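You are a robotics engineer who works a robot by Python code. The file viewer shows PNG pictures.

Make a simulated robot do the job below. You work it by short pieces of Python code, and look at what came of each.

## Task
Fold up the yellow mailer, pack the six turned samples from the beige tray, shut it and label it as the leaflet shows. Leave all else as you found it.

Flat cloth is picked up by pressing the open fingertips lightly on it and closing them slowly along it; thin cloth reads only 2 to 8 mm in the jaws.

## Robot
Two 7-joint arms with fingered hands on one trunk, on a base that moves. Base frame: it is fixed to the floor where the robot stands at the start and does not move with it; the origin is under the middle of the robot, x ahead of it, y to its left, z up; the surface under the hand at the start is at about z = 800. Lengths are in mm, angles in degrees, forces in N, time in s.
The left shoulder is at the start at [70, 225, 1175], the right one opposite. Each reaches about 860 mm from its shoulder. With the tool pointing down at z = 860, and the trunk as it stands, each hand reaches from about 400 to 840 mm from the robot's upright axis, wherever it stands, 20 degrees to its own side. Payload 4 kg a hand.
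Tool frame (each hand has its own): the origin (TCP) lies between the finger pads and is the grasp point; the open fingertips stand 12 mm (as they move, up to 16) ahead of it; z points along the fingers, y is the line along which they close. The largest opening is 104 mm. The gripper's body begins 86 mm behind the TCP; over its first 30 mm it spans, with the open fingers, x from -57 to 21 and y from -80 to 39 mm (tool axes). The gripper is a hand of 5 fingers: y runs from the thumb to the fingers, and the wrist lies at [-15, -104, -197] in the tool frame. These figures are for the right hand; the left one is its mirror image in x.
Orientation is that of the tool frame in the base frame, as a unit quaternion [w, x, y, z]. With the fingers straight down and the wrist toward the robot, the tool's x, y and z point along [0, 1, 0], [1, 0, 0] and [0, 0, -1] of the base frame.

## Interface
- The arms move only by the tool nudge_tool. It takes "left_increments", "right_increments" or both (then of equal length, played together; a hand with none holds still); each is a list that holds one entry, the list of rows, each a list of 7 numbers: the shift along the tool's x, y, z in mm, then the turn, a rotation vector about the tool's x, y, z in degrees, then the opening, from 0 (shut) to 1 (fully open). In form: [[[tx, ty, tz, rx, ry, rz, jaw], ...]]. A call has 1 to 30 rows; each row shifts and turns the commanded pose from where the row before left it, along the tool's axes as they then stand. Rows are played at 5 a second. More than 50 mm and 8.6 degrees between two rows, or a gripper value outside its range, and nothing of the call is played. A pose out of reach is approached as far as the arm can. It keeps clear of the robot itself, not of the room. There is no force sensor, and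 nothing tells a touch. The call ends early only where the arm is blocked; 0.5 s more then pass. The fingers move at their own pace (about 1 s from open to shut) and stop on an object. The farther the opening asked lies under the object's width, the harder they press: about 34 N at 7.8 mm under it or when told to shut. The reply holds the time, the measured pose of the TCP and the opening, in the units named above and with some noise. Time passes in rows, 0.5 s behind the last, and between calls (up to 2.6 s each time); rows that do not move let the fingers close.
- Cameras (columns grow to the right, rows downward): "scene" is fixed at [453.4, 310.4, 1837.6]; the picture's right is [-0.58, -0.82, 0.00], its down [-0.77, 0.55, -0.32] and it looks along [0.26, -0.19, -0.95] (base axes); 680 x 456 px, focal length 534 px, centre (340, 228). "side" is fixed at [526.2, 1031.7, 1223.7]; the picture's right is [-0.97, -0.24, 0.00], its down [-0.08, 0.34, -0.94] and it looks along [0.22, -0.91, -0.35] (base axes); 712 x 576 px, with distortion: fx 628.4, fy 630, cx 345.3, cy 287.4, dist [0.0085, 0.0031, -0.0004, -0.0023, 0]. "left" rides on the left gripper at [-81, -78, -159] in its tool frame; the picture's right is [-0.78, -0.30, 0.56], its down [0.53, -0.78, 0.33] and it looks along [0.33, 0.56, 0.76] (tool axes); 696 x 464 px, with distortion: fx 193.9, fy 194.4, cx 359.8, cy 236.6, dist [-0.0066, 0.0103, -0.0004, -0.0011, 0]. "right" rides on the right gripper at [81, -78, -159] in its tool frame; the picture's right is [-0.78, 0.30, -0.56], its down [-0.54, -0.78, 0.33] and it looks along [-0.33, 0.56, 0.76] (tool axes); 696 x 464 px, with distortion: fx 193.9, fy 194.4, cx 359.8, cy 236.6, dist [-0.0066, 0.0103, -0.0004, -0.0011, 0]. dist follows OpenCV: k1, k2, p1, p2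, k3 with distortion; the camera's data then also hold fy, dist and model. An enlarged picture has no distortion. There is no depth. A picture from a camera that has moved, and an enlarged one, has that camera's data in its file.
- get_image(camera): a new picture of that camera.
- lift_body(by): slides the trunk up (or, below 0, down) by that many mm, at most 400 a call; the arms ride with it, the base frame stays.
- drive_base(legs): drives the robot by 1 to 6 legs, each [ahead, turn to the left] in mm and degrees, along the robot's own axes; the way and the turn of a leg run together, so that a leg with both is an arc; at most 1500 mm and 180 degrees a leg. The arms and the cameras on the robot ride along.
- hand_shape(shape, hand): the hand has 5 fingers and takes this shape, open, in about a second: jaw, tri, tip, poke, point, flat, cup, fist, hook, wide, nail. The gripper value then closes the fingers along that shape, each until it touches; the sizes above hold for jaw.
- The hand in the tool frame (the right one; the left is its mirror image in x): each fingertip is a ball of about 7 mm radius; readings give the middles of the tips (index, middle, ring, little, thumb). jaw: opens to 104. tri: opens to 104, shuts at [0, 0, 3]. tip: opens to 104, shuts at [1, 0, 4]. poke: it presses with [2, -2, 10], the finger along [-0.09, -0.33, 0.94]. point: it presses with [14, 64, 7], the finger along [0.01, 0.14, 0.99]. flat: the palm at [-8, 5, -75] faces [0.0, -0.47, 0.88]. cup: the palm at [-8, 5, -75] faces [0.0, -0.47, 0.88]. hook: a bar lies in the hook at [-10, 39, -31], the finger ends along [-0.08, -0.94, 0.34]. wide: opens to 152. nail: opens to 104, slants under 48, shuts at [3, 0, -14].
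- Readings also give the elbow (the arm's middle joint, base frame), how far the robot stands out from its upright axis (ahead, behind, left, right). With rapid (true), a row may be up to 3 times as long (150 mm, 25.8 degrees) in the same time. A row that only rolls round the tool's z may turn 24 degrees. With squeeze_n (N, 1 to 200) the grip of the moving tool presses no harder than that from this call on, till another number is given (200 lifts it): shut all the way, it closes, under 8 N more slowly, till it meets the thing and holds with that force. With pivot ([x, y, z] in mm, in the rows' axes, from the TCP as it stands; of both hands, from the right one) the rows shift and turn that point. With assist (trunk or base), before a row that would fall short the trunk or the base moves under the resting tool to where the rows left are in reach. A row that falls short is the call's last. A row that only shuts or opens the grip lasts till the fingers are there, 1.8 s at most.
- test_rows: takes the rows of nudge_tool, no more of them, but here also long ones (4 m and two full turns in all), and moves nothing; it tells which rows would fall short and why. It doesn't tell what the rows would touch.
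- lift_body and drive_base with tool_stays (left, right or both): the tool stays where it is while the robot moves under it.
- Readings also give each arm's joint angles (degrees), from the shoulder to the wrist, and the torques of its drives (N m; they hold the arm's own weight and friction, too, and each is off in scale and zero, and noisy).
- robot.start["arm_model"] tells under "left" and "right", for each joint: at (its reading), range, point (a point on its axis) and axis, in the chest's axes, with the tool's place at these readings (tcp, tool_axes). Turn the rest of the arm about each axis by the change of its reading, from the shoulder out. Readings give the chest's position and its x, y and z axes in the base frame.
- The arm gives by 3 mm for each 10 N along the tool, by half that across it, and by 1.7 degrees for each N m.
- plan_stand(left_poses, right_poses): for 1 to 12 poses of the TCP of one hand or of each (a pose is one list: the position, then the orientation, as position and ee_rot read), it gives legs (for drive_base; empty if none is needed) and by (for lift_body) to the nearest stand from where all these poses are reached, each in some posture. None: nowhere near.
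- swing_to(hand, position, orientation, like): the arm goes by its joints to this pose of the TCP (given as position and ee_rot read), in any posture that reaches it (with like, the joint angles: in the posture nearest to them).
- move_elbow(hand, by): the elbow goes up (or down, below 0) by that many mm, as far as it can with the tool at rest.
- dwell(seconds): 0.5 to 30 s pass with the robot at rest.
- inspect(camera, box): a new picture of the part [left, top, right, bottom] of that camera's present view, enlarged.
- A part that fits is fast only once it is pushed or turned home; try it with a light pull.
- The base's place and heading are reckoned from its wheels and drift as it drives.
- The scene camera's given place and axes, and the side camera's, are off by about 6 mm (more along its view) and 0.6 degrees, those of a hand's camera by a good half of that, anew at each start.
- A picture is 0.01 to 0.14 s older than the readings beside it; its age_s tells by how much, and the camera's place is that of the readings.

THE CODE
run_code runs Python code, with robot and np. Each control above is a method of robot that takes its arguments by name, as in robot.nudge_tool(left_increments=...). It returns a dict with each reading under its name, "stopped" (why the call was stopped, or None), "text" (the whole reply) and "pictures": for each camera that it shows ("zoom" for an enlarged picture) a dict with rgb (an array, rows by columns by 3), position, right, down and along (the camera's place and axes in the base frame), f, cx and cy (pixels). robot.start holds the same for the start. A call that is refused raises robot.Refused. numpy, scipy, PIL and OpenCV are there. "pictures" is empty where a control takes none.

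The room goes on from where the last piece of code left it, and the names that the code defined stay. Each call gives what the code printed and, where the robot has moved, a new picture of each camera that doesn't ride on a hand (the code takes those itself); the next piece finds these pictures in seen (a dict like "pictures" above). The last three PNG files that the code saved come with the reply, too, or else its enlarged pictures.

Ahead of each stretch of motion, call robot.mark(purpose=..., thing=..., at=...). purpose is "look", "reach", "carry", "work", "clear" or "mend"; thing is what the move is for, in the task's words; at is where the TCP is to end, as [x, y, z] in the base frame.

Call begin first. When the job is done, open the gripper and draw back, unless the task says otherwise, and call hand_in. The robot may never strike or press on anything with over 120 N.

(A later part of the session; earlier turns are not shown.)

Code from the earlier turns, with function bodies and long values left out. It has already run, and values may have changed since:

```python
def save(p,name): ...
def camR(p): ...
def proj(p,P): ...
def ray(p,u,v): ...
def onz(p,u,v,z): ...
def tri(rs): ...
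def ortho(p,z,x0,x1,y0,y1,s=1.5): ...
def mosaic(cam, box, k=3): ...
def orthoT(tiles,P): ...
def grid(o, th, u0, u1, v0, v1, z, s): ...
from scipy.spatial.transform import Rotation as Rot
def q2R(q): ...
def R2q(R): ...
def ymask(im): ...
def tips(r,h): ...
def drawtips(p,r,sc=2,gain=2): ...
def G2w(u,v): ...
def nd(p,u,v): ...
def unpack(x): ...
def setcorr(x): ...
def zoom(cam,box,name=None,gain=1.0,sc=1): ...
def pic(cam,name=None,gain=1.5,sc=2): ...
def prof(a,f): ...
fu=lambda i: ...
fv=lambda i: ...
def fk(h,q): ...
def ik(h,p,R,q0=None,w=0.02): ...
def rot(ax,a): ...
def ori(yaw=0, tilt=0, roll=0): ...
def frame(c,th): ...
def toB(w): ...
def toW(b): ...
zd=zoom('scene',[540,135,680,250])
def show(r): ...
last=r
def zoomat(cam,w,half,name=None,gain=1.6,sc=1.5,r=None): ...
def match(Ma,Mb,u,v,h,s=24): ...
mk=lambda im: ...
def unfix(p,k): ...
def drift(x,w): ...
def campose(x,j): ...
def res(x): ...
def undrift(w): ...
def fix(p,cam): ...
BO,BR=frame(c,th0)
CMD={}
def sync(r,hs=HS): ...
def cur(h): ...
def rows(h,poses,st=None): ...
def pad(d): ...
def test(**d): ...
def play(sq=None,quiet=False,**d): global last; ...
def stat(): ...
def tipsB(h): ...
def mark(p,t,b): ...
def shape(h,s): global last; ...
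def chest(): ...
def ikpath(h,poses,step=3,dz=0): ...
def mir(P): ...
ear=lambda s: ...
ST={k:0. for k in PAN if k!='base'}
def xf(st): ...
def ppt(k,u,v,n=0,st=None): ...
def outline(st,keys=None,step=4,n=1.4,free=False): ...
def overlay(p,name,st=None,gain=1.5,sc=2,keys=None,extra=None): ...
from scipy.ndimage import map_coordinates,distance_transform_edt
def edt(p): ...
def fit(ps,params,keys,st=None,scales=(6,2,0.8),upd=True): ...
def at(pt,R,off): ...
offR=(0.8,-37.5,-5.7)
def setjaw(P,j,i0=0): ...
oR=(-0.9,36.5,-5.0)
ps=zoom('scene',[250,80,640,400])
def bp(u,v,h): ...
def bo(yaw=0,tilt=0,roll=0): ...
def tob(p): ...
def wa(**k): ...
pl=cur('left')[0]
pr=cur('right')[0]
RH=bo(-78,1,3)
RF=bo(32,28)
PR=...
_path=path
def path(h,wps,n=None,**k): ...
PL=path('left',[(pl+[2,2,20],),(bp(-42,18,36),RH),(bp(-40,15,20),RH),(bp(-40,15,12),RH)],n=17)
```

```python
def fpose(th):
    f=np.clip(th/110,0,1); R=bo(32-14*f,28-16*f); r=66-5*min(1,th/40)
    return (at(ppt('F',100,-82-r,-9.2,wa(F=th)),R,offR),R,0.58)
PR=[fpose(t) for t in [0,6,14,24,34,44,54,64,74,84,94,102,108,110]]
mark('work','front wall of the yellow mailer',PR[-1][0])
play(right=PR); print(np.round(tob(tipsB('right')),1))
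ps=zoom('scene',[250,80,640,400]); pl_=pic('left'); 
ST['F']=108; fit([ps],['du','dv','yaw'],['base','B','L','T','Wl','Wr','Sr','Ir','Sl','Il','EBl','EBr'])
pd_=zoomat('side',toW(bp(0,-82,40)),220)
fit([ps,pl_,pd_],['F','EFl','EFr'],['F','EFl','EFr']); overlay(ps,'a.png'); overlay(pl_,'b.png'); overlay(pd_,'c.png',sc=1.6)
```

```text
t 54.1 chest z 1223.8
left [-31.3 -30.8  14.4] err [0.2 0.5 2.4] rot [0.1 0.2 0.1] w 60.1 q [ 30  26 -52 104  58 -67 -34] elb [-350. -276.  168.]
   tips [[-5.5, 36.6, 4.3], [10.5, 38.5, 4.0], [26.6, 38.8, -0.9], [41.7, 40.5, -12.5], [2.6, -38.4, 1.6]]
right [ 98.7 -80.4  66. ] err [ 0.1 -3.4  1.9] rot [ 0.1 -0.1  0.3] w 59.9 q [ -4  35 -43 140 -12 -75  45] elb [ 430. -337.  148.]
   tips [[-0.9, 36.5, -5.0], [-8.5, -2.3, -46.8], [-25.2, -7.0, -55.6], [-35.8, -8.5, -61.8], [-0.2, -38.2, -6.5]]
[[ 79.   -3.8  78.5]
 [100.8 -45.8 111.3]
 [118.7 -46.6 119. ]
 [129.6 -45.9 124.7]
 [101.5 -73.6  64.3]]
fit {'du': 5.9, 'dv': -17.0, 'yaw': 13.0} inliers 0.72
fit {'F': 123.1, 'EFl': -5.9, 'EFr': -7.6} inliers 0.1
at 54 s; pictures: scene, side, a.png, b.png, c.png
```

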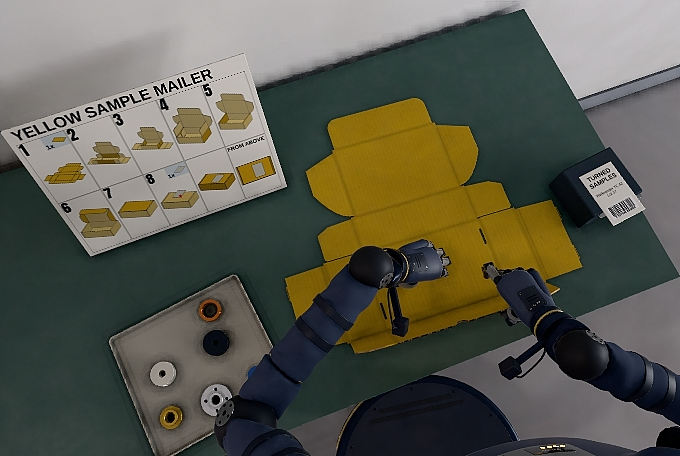

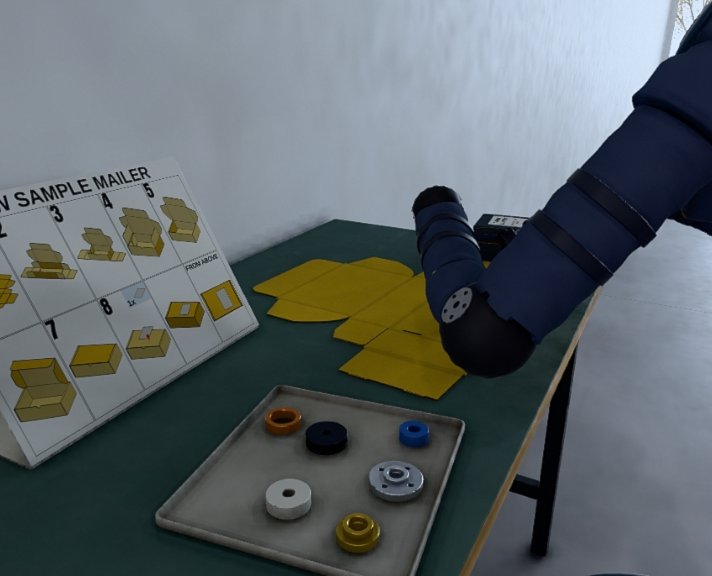

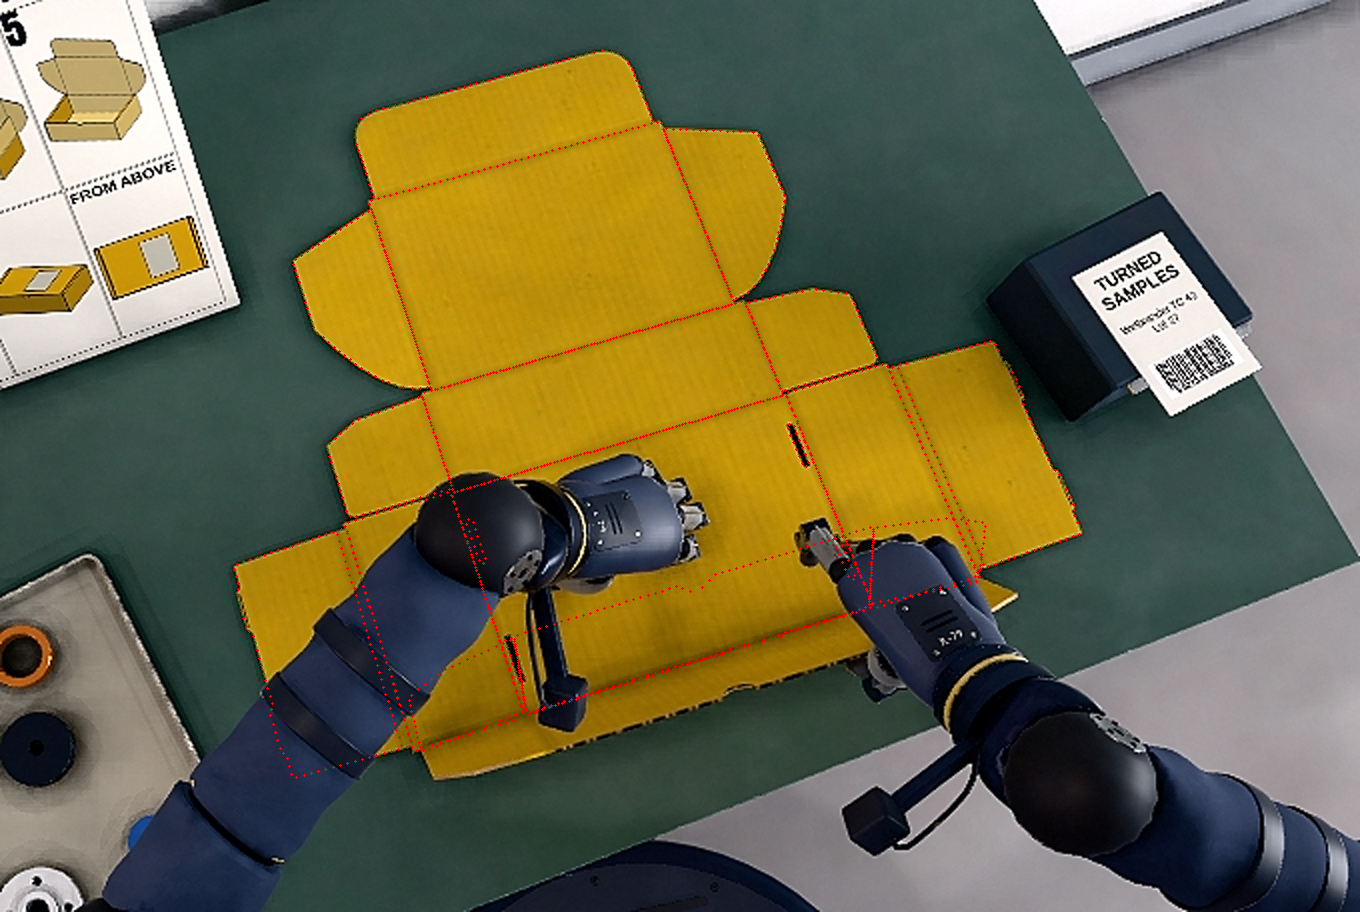

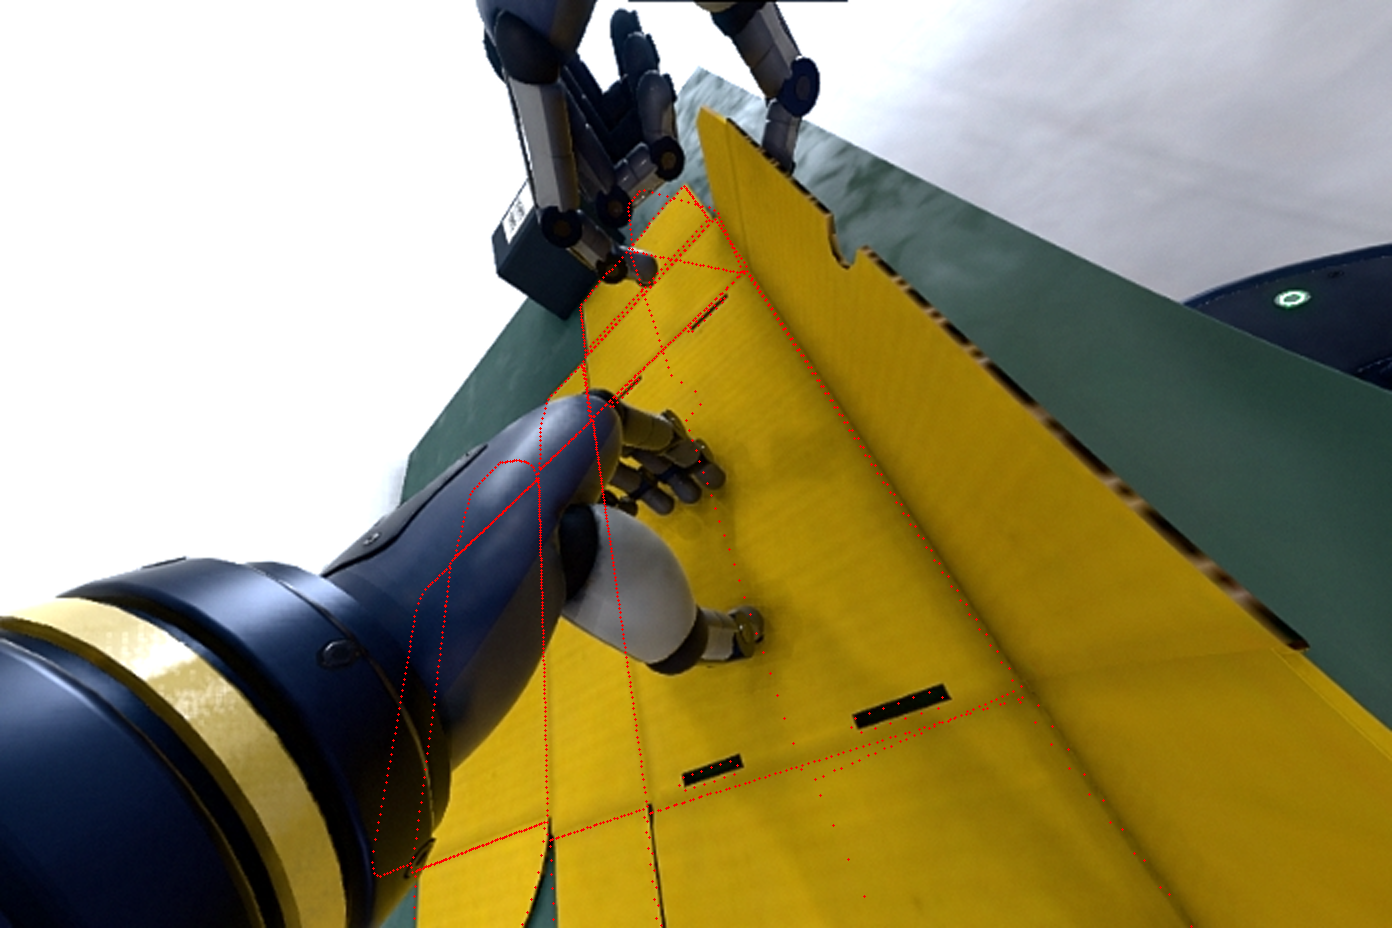

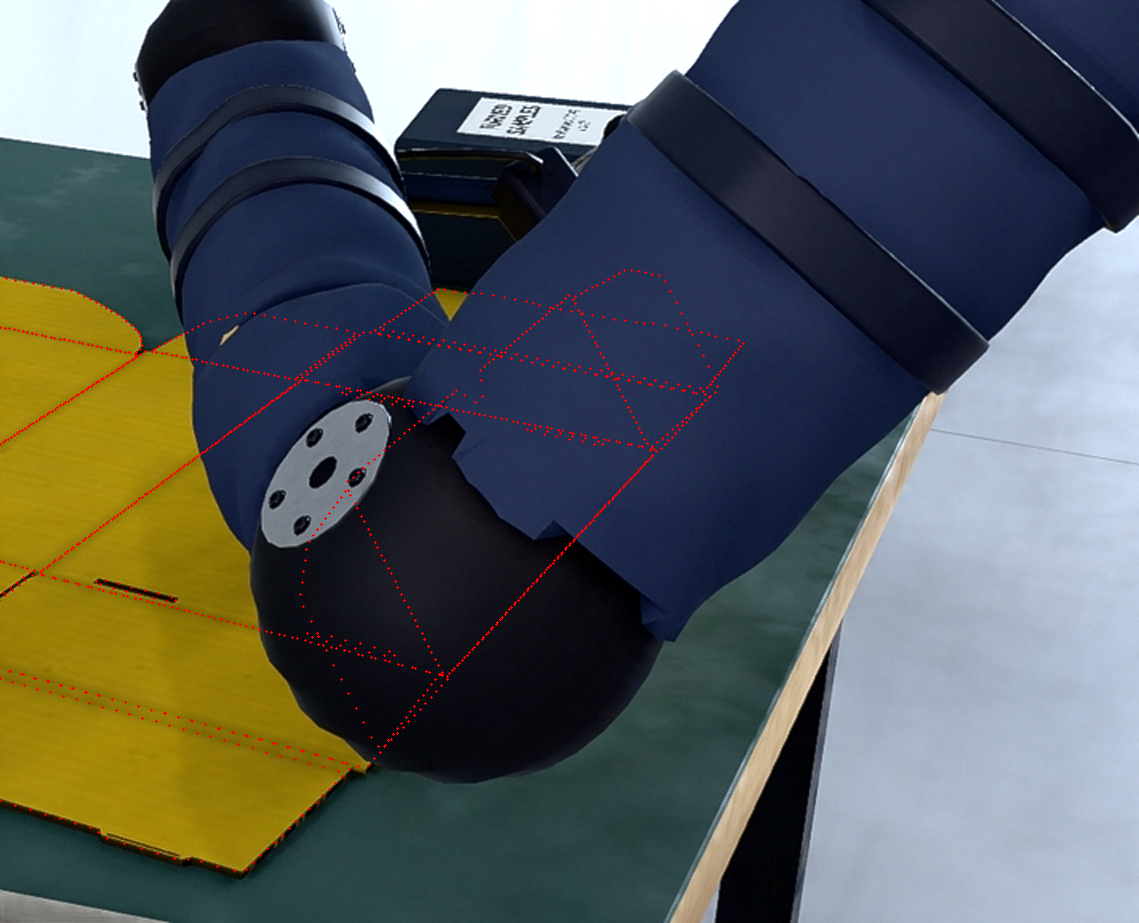

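```python
ST.update(F=62,EFl=0,EFr=0); fit([ps,pl_],['F'],['F','EFl','EFr'],scales=(10,3,1))
print(np.round(tob(tipsB('left')),1),np.round(tob(tipsB('right')),1))
pl=cur('left')[0]
def fpose(th,u,yaw,tilt,r=62):
    R=bo(yaw,tilt); return (at(ppt('F',u,-82-r,-9.2,wa(F=th)),R,offR),R,0.58)
f0=ST['F']
PL=path('left',[(pl+[0,0,-5.5],)],n=2)
PR=[cur('right'),fpose(f0-2,85,5,12,65),fpose(f0-2,72,3,12,64),fpose(f0+8,70,3,12),fpose(f0+18,70,3,12),fpose(f0+28,70,3,12),fpose(f0+38,70,3,12),fpose(108,70,3,12),fpose(112,70,3,12)]
play(left=PL,right=PR); print(np.round(tob(tipsB('right')),1))
FLAT=['base','B','L','T','Wl','Wr','Sr','Ir','Sl','Il','EBl','EBr']
def scan(ps,k,keys,rng):
    D=[edt(p) for p in ps]; best=[]
    for a in rng:
        Wp=toW(outline(wa(**{k:a}),keys,3,free=True)); s=0
        for p,d in zip(ps,D):
            uv=proj(p,Wp); h,w=d.shape; ok=(uv[:,0]>1)&(uv[:,1]>1)&(uv[:,0]<w-1)&(uv[:,1]<h-1)&((Wp-p['position'])@p['along']>20)
            s+=np.exp(-(map_coordinates(d,[uv[ok,1]-.5,uv[ok,0]-.5],order=1)/1.5)**2).sum()
        best.append(s/len(Wp))
    ST[k]=float(rng[int(np.argmax(best))]); print('scan',k,ST[k],round(max(best),2),'median',round(float(np.median(best)),2))
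ps=zoom('scene',[250,80,640,400]); pl_=pic('left'); fit([ps],['du','dv','yaw'],FLAT)
scan([ps,pl_],'F',['F','EFl','EFr'],np.arange(50,130,1.)); overlay(ps,'a.png'); overlay(pl_,'b.png')
```

```text
fit {'F': 62.5} inliers 0.44
[[ -2.6 -10.2  10.4]
 [ -0.8   5.8  11.6]
 [ -0.7  21.6  17.4]
 [  0.7  36.1  29.8]
 [-77.7  -2.7  12.4]] [[  73.1  -48.2   78.5]
 [  85.9  -93.7  111.3]
 [ 103.2  -98.2  119. ]
 [ 114.   -99.8  124.7]
 [  80.8 -121.2   64.3]]
t 56.4 chest z 1224.9
left [-30.5 -31.3  16.1] err [1.  0.1 9.6] rot [0.3 0.2 0.2] w 59.9 q [ 30  26 -52 103  57 -67 -34] elb [-349. -277.  170.]
   tips [[-5.1, 36.6, 4.4], [10.5, 38.5, 4.0], [26.6, 38.8, -0.9], [41.7, 40.5, -12.5], [2.7, -38.8, 1.9]]
right [ 80.6 -34.4  63.9] err [ 1.1 -4.2 -0.7] rot [-0.   0.   0.2] w 60.1 q [  3  29 -42 133  -9 -78  44] elb [ 392. -303.  132.]
   tips [[-0.9, 36.5, -5.0], [-8.5, -2.3, -46.8], [-25.2, -7.0, -55.6], [-35.8, -8.5, -61.8], [-0.2, -38.2, -6.5]]
[[ 67.9   0.9  76.4]
 [ 78.1 -45.3 109.2]
 [ 95.1 -50.7 116.8]
 [105.9 -52.9 122.6]
 [ 71.3 -72.5  62.3]]
fit {'du': 5.8, 'dv': -17.0, 'yaw': 13.0} inliers 0.72
scan F 105.0 0.91 median 0.27
at 56 s; pictures: scene, side, a.png, b.png
```

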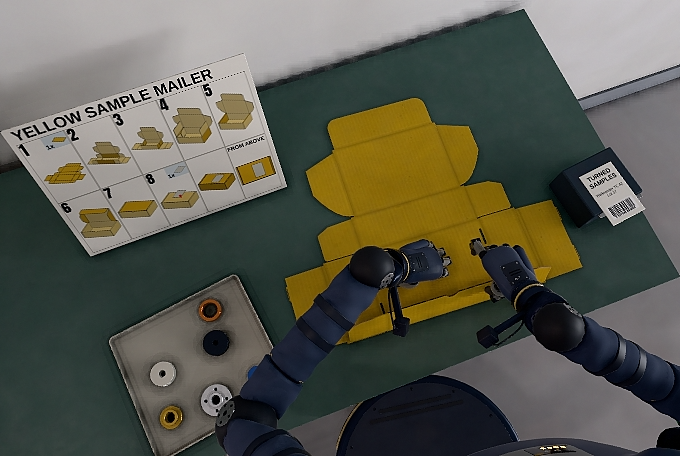

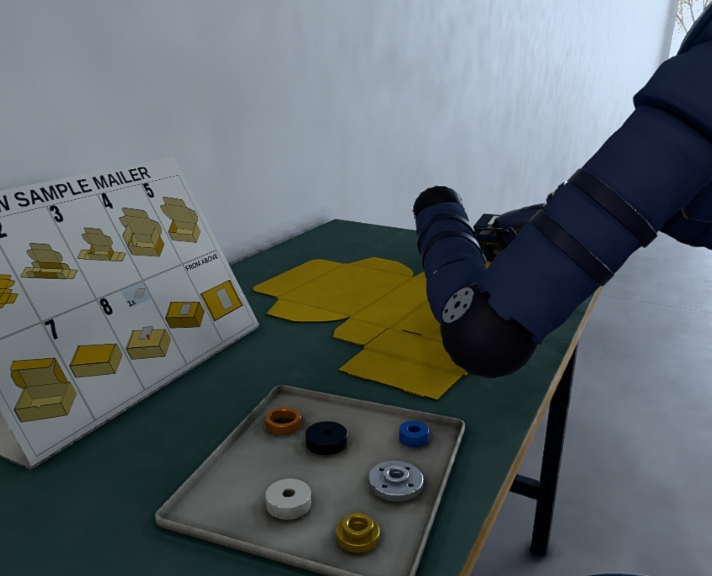

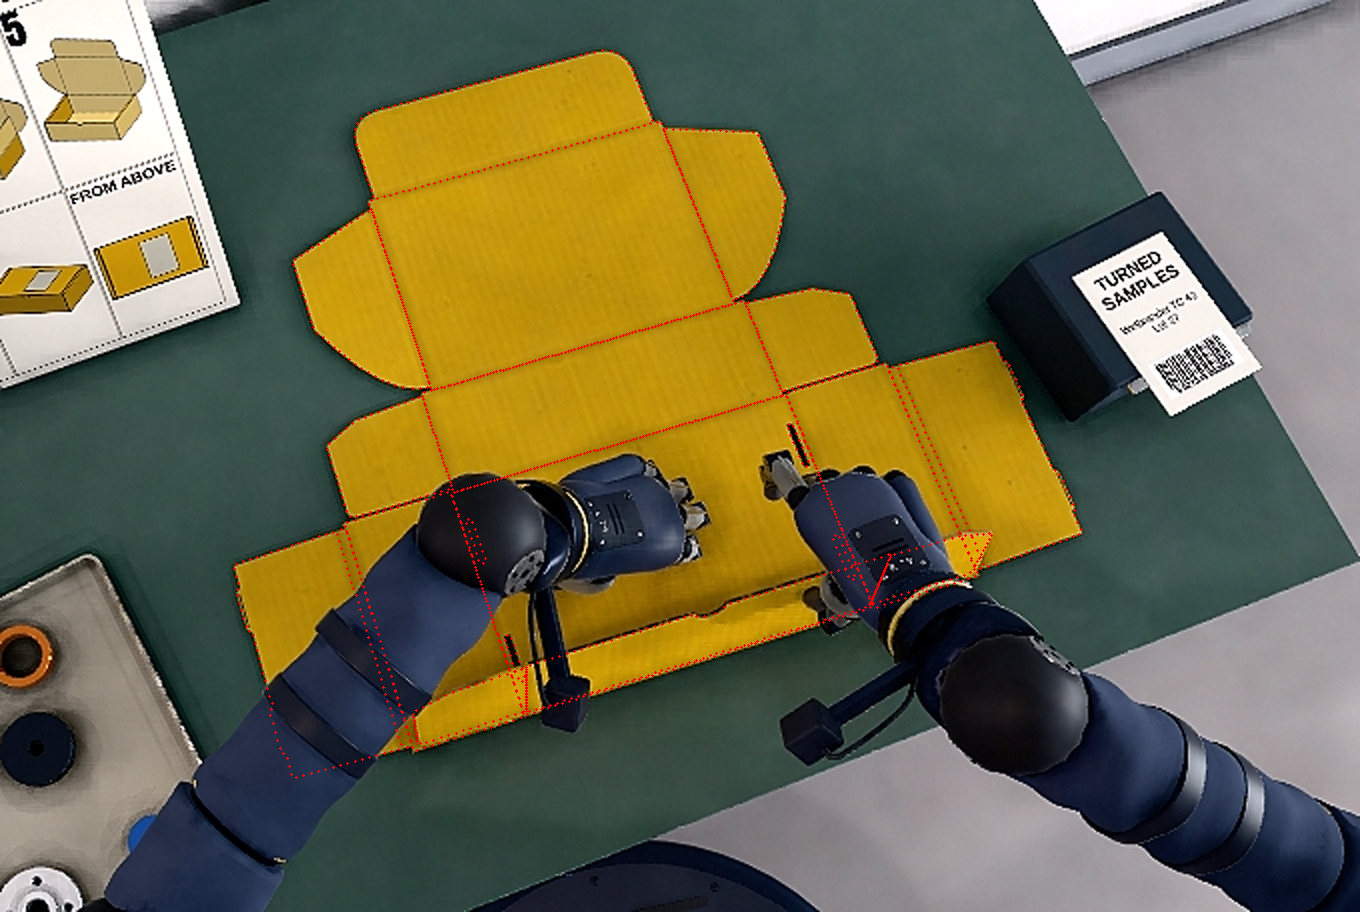

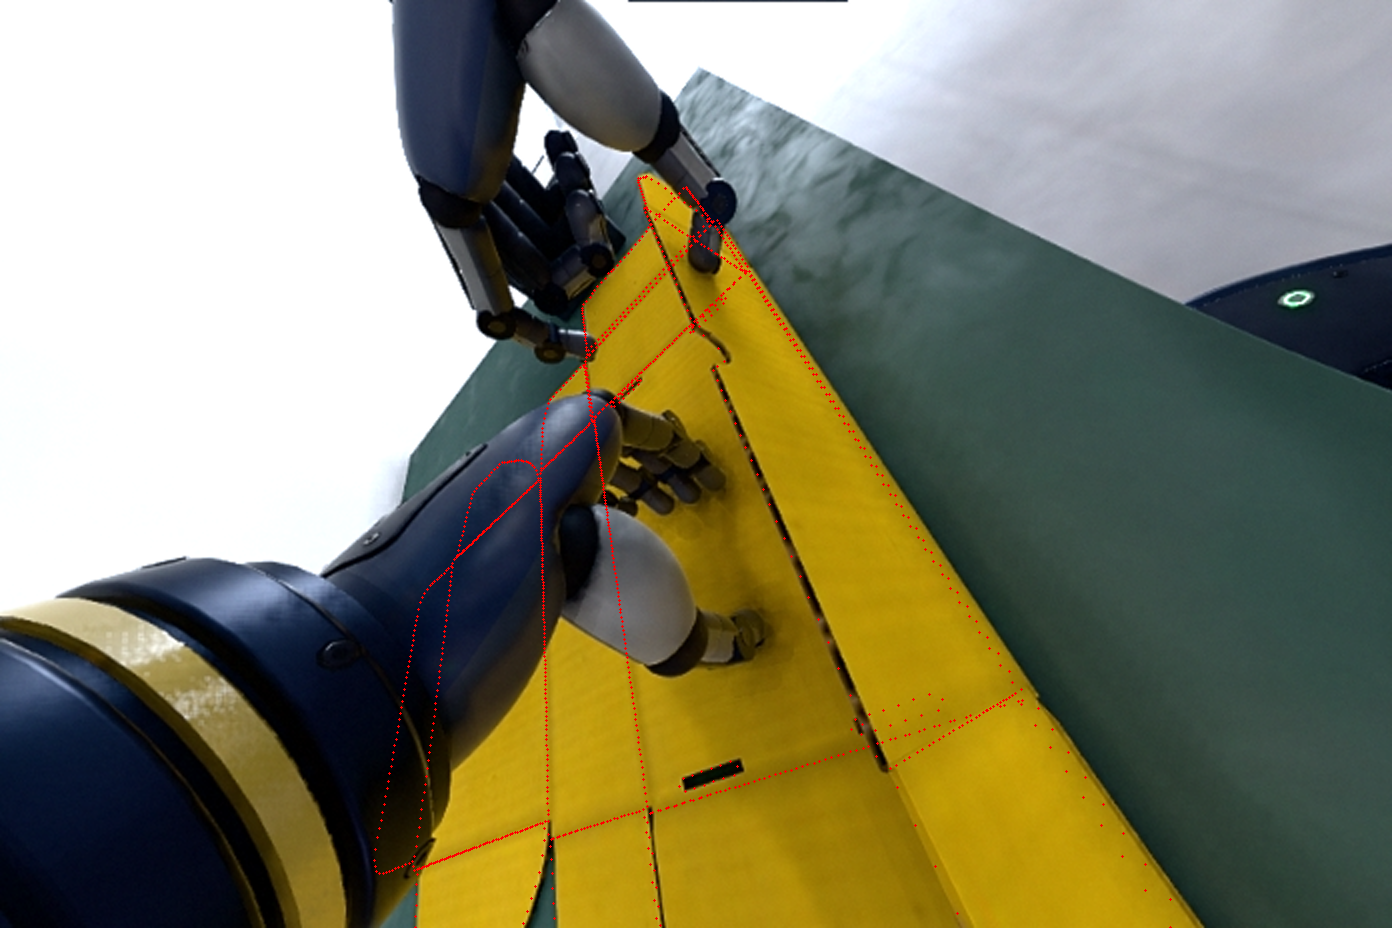

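```python
play(right=[fpose(t,70,3,12) for t in (104,92,82,76)]); print(np.round(tob(tipsB('right')),1))
ps=zoom('scene',[250,80,640,400]); pl_=pic('left')
scan([ps,pl_],'F',['F','EFl','EFr'],np.arange(50,130,1.)); overlay(pl_,'b.png')
```

```text
t 58.2 chest z 1223.6
left [-30.7 -31.2  16.1] err [0.8 0.2 9.6] rot [0.2 0.2 0.1] w 59.9 q [ 30  26 -52 103  57 -67 -34] elb [-345. -274.  170.]
   tips [[-5.1, 36.6, 4.4], [10.5, 38.5, 4.0], [26.6, 38.8, -0.9], [41.7, 40.5, -12.5], [2.7, -38.8, 1.9]]
right [ 87.6 -70.3  61.6] err [-0.6 -2.5  0. ] rot [0.2 0.  0.1] w 60.4 q [ -3  30 -44 138 -15 -77  46] elb [ 406. -334.  131.]
   tips [[-0.9, 36.5, -5.0], [-8.5, -2.3, -46.8], [-25.2, -7.0, -55.6], [-35.8, -8.5, -61.8], [0.4, -39.3, -4.8]]
[[  66.7  -35.7   74.2]
 [  76.8  -82.   106.9]
 [  93.9  -87.6  114.5]
 [ 104.6  -89.8  120.2]
 [  69.4 -109.7   58. ]]
scan F 71.0 0.85 median 0.25
at 58 s; pictures: scene, side, b.png
```

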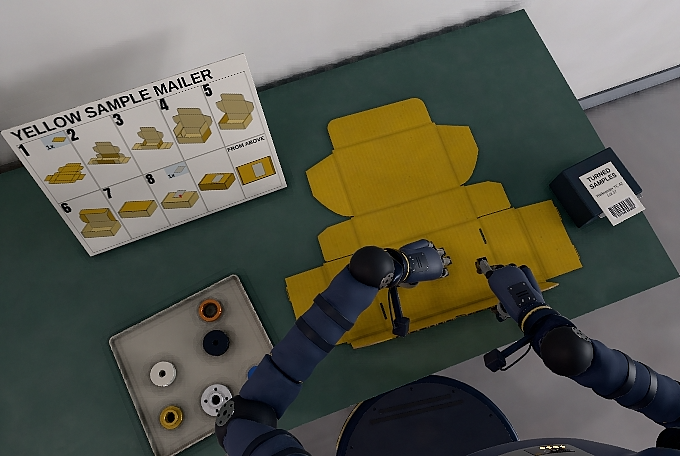

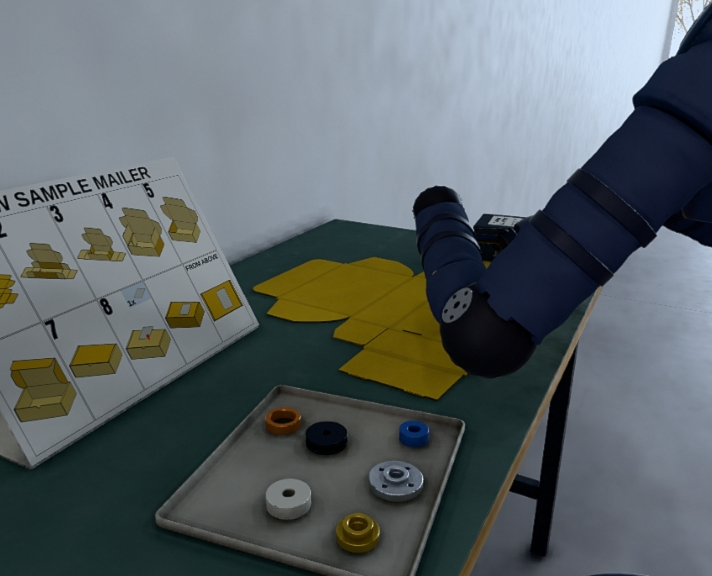

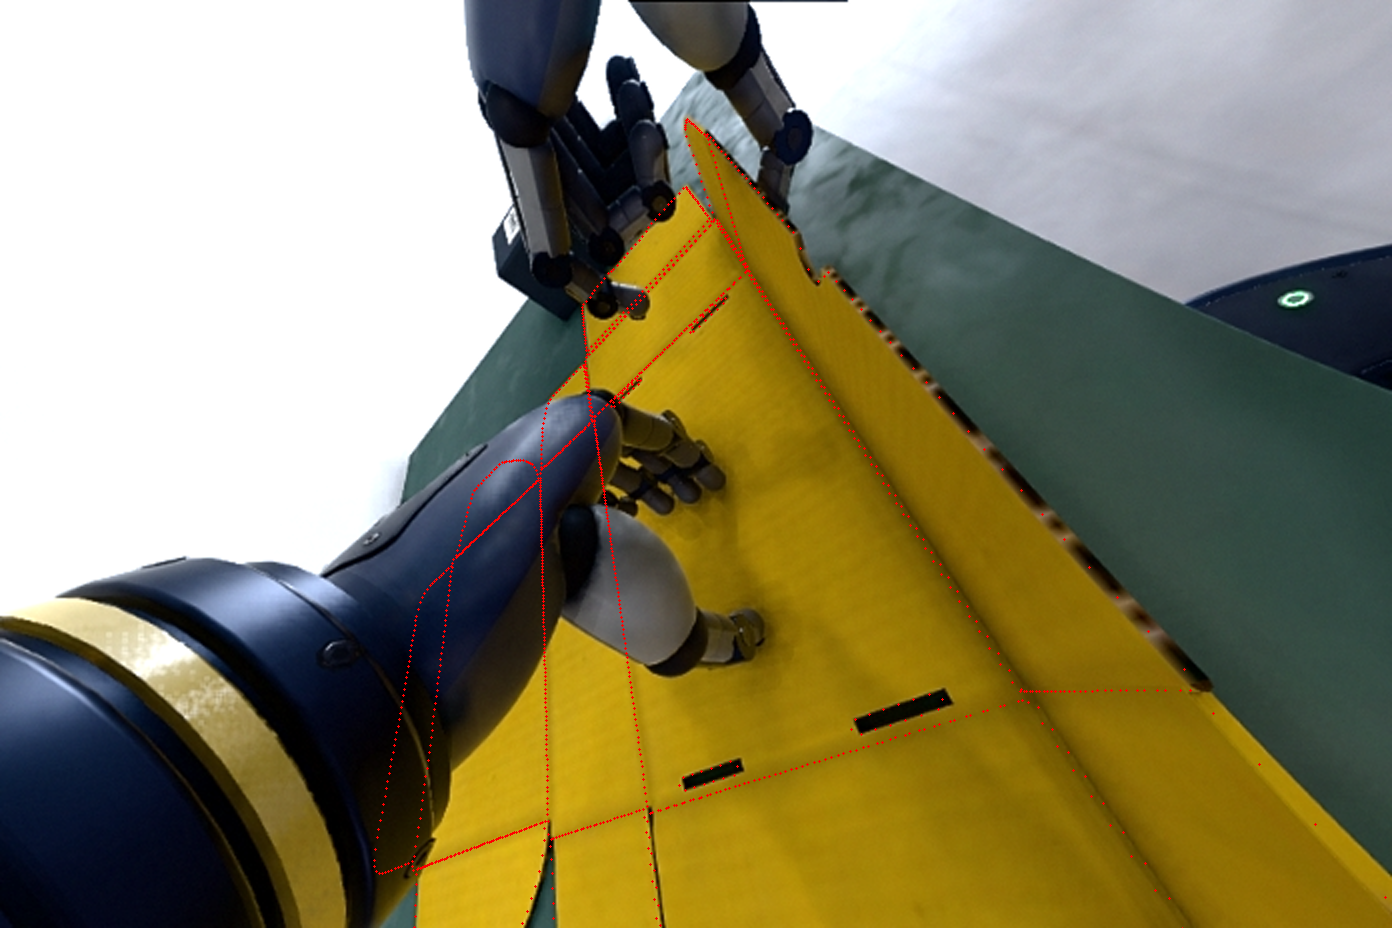

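```python
mark('look','spring-back of the front wall',fpose(45,70,3,18)[0])
play(right=[fpose(t,70,3,tl) for t,tl in ((68,14),(56,17),(46,19),(42,20))]); print(np.round(tob(tipsB('right')),1))
ps=zoom('scene',[250,80,640,400]); pl_=pic('left')
scan([ps,pl_],'F',['F','EFl','EFr'],np.arange(20,130,1.)); overlay(pl_,'b.png')
```

```text
t 59.3 chest z 1223.2
left [-30.6 -31.1  16.1] err [0.9 0.2 9.6] rot [0.1 0.2 0.1] w 59.9 q [ 30  26 -52 103  57 -67 -34] elb [-345. -274.  170.]
   tips [[-5.1, 36.6, 4.4], [10.5, 38.5, 4.0], [26.6, 38.8, -0.9], [41.7, 40.5, -12.5], [2.7, -38.8, 1.9]]
right [ 95.4 -96.7  43. ] err [ 0.7 -0.6 -0.5] rot [0.1 0.1 0.1] w 60.4 q [-14  35 -47 137 -32 -64  55] elb [ 433. -385.  149.]
   tips [[-0.9, 36.5, -5.0], [-8.5, -2.3, -46.8], [-25.2, -7.0, -55.6], [-35.8, -8.5, -61.8], [-0.5, -38.4, -4.1]]
[[  68.5  -65.3   60.3]
 [  78.9 -115.6   86.1]
 [  96.  -122.1   92.7]
 [ 106.8 -125.1   98. ]
 [  71.9 -135.2   33.6]]
scan F 61.0 0.81 median 0.26
at 59 s; pictures: scene, side, b.png
```

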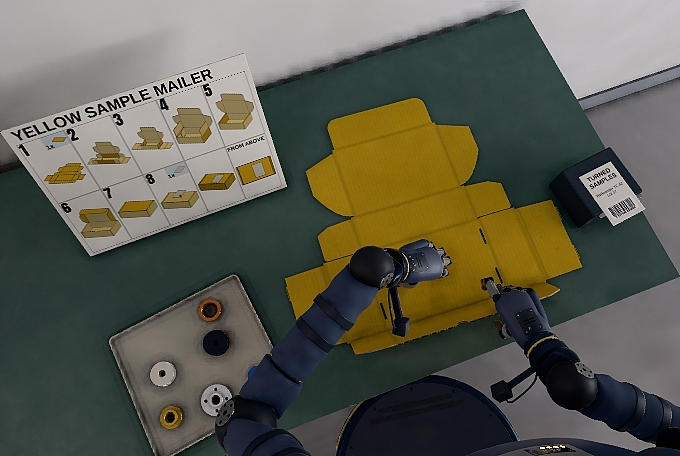

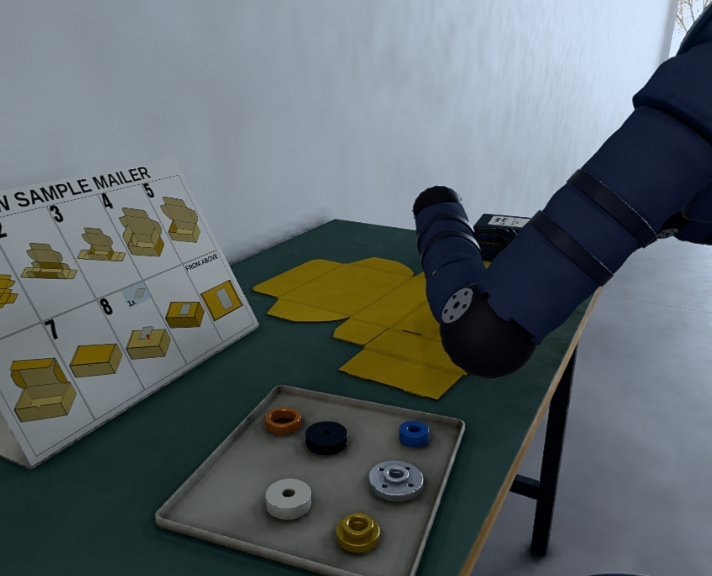

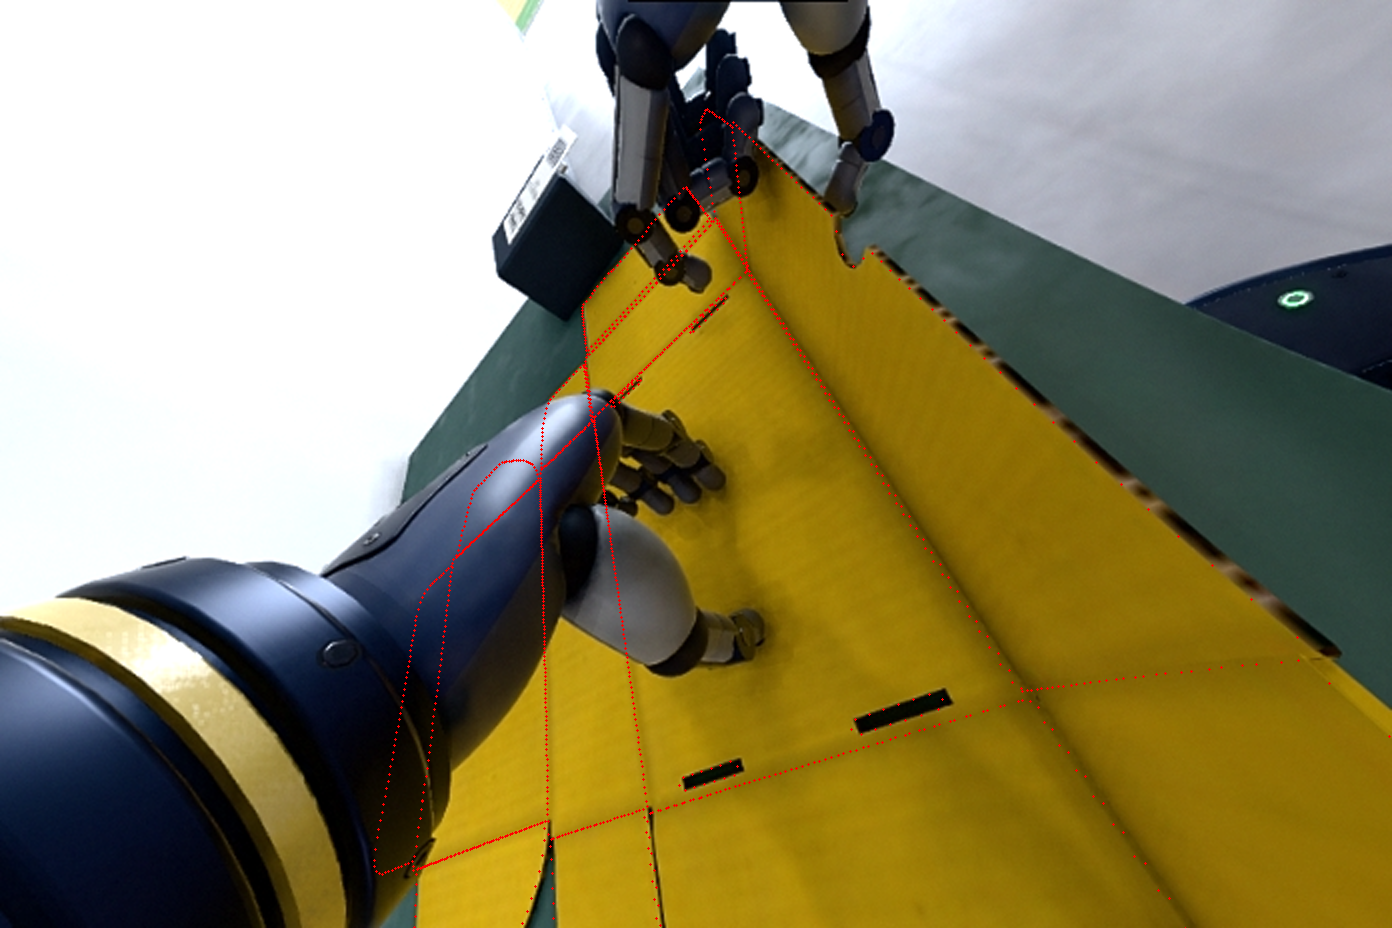

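```python
pl,Rl,_=cur('left'); RH=bo(-85,1,3)
mark('work','front wall of the yellow mailer',fpose(145,70,3,12)[0])
PL=path('left',[(pl+[0,0,16],),(bp(-32,36,23),RH),(bp(-32,38,8),RH)],n=6)
PR=[cur('right')]*3+[fpose(t,70,3,tl) for t,tl in ((46,19),(52,18),(60,16),(72,14),(86,12),(100,12),(114,12),(126,12),(136,12),(143,12),(145,12))]
play(left=PL,right=PR); print(np.round(tob(tipsB('right')),1))
ps=zoom('scene',[250,80,640,400]); pl_=pic('left'); fit([ps],['du','dv','yaw'],FLAT)
scan([ps,pl_],'F',['F','EFl','EFr'],np.arange(100,170,1.)); overlay(pl_,'a.png')
play(right=[fpose(t,70,3,12) for t in (138,124,108,94,82,76)]); print(np.round(tob(tipsB('right')),1))
ps=zoom('scene',[250,80,640,400]); pl_=pic('left')
scan([ps,pl_],'F',['F','EFl','EFr'],np.arange(60,130,1.)); overlay(pl_,'b.png')
```

```text
t 62.4 chest z 1225.3
left [-35.   14.9  15.2] err [-1.1  2.1  7.2] rot [ 0.2  0.3 -0.1] w 61.7 q [ 34  23 -51  95  57 -66 -34] elb [-331. -250.  174.]
   tips [[-6.3, 38.2, 4.0], [10.5, 38.5, 4.0], [26.6, 38.8, -0.9], [41.7, 40.5, -12.5], [2.1, -39.2, 3.1]]
right [71.6 -2.2 50.3] err [-1.  -2.1  3.6] rot [-0.3 -0.3  0.1] w 60.4 q [  7  27 -42 126  -7 -75  43] elb [ 381. -286.  127.]
   tips [[-0.9, 36.5, -5.0], [-8.5, -2.3, -46.8], [-25.2, -7.0, -55.6], [-35.8, -8.5, -61.8], [-0.9, -37.8, -7.0]]
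[[ 66.4  34.3  62.6]
 [ 76.4 -11.7  95.7]
 [ 93.4 -17.2 103.4]
 [104.1 -19.3 109.2]
 [ 70.4 -38.8  49.5]]
fit {'du': 5.7, 'dv': -10.7, 'yaw': 15.4} inliers 0.66
scan F 133.0 0.77 median 0.26
t 64.1 chest z 1224.0
left [-35.   16.   15.5] err [-1.1  3.2  7.5] rot [-0.1  0.7  0. ] w 63.7 q [ 34  23 -51  95  57 -66 -34] elb [-328. -249.  176.]
   tips [[-6.3, 38.2, 4.0], [10.5, 38.5, 4.0], [26.6, 38.8, -0.9], [41.7, 40.5, -12.5], [0.1, -39.5, 2.4]]
right [ 89.1 -57.3  63.4] err [-1.   0.8  1.8] rot [ 0.2 -0.   0. ] w 60.5 q [ -1  32 -42 136 -10 -75  44] elb [ 407. -327.  134.]
   tips [[-0.9, 36.5, -5.0], [-8.5, -2.3, -46.8], [-25.2, -7.0, -55.6], [-35.8, -8.5, -61.8], [-1.0, -37.8, -6.0]]
[[  67.1  -32.4   76. ]
 [  77.1  -78.7  108.7]
 [  94.1  -84.3  116.3]
 [ 104.8  -86.5  122.1]
 [  71.1 -105.2   61.3]]
scan F 90.0 0.67 median 0.22
at 64 s; pictures: scene, side, a.png, b.png
```

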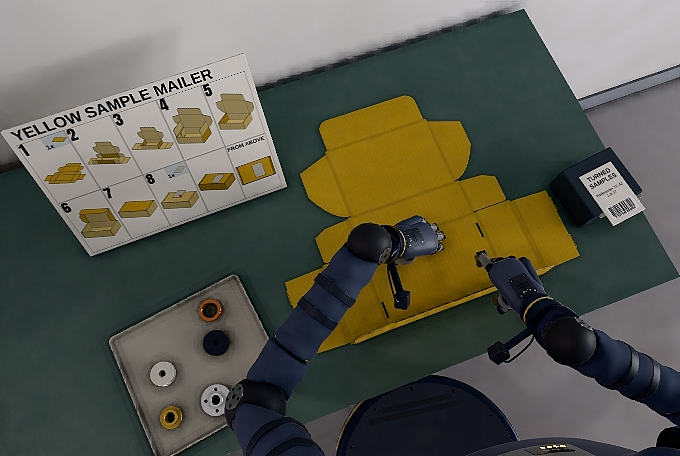

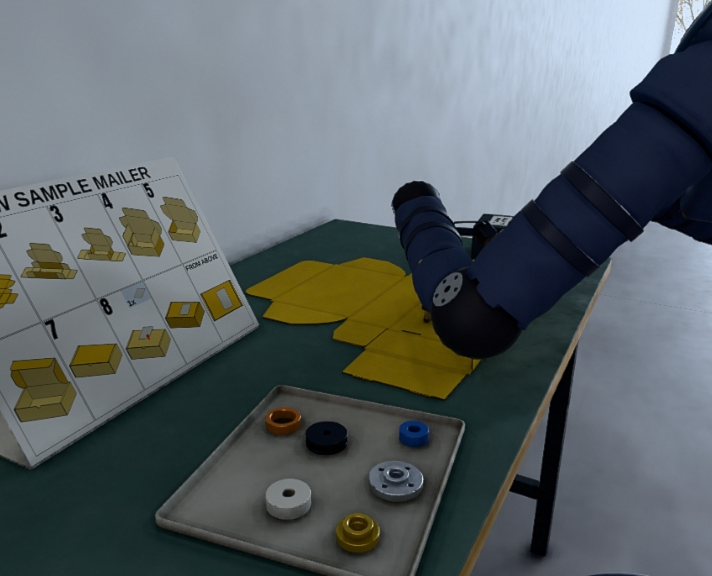

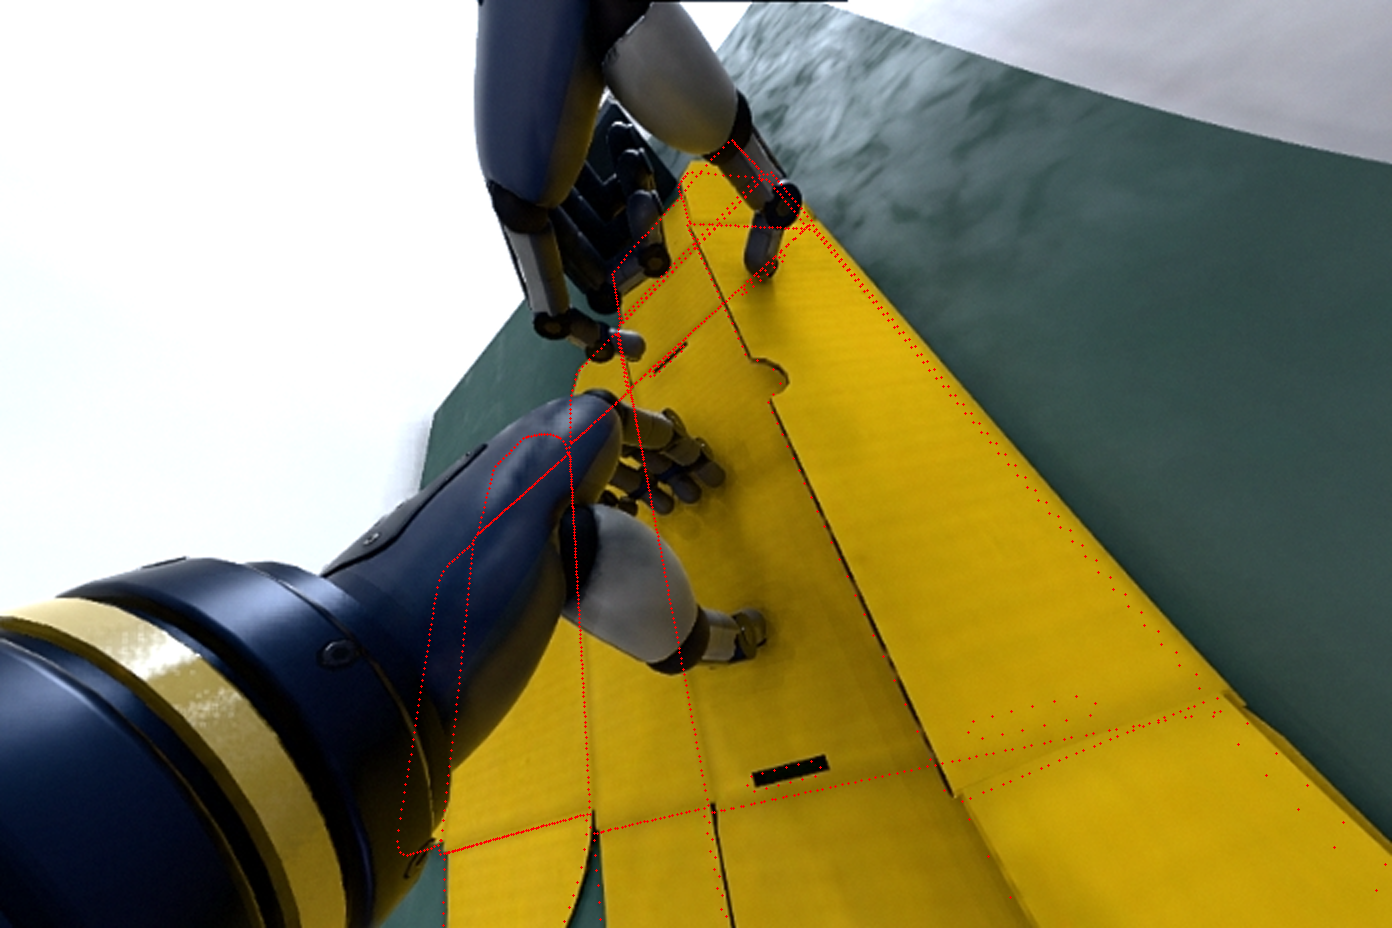

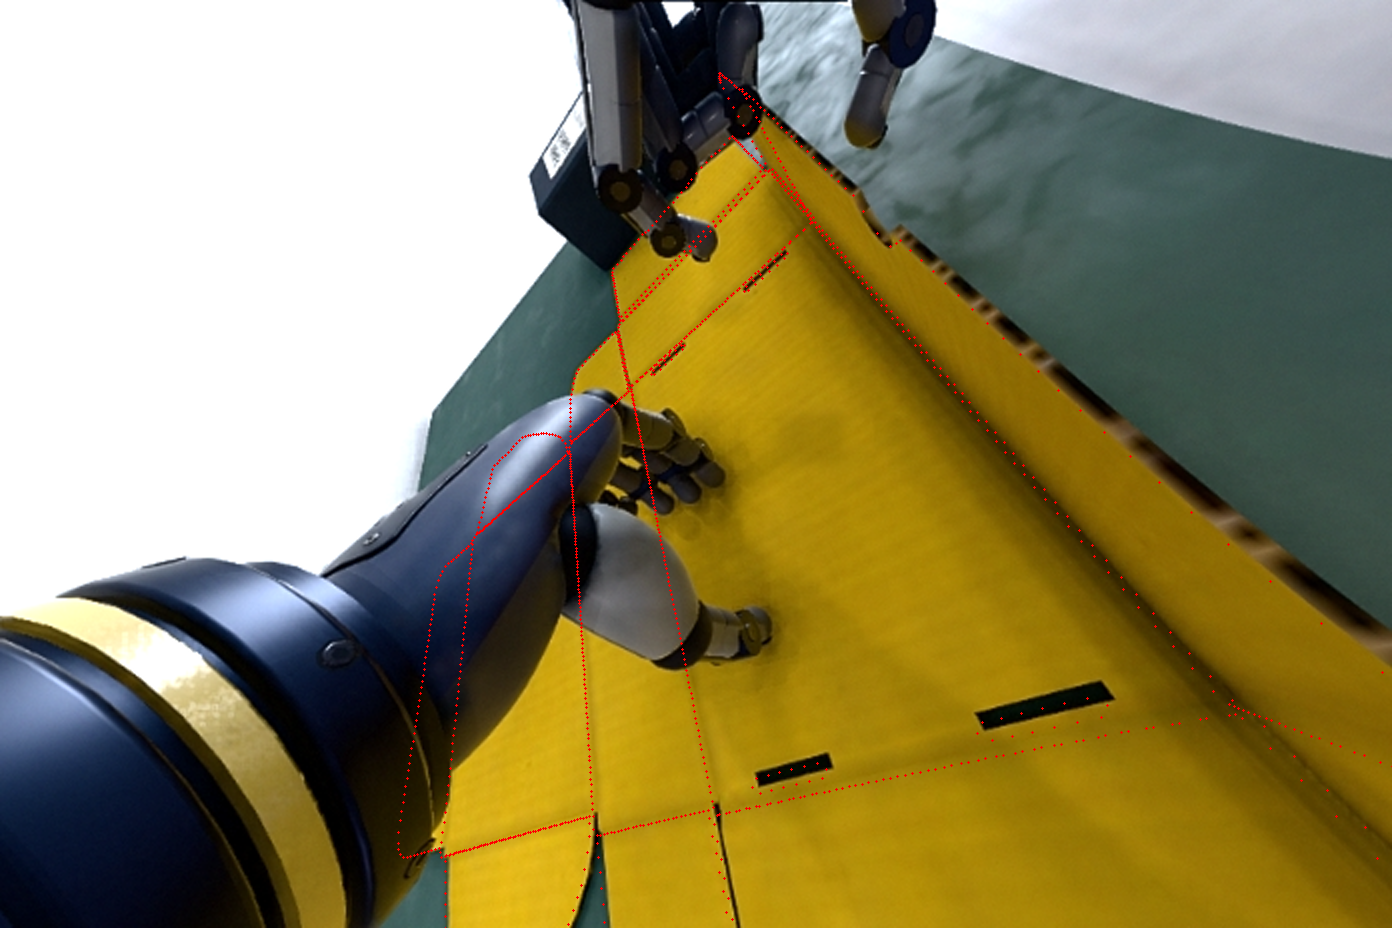

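```python
LOG=[robot.start,last]
_nt=robot.nudge_tool
def play(sq=None,quiet=False,**d):
    global last
    d,n=pad(d); k=int(np.ceil(n/30)); cuts=np.linspace(0,n,k+1).astype(int)
    for a,b in zip(cuts[:-1],cuts[1:]):
        kw={h+'_increments':[rows(h,v[a:b])] for h,v in d.items()}
        if sq: kw['squeeze_n']=sq
        last=robot.nudge_tool(**kw); LOG.append({k:v for k,v in last.items() if k!='pictures'})
        for h,v in d.items(): CMD[h]=[toW(v[b-1][0]),BR@v[b-1][1],v[b-1][2]]
        if last['stopped']: print('STOPPED',last['stopped']); print(last['text']); return False
    if not quiet: stat()
    return True
print(last['left_joint torques'],last['right_joint torques'])
zd2=zoom('scene',[540,135,680,250]); save(np.clip(np.dstack([zd['rgb'][...,1],zd2['rgb'][...,1],zd2['rgb'][...,1]])*2.0,0,255).astype(np.uint8),'a.png')
ps=zoom('scene',[250,80,640,400]); pr_=pic('right'); fit([ps],['du','dv','yaw'],FLAT); fit([ps,pr_],['F','EFl','EFr'],['F','EFl','EFr'],scales=(3,1)); overlay(ps,'b.png'); overlay(pr_,'c.png')
```

```text
[4.64, 2.57, 0.5, 2.01, 0.16, -0.5, 0.16] [5.51, 1.65, 1.08, 4.88, -0.39, 0.65, 0.01]
fit {'du': 5.8, 'dv': -9.0, 'yaw': 16.1} inliers 0.68
fit {'F': 90.2, 'EFl': -4.3, 'EFr': -3.4} inliers 0.44
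at 64 s; pictures: a.png, b.png, c.png
```

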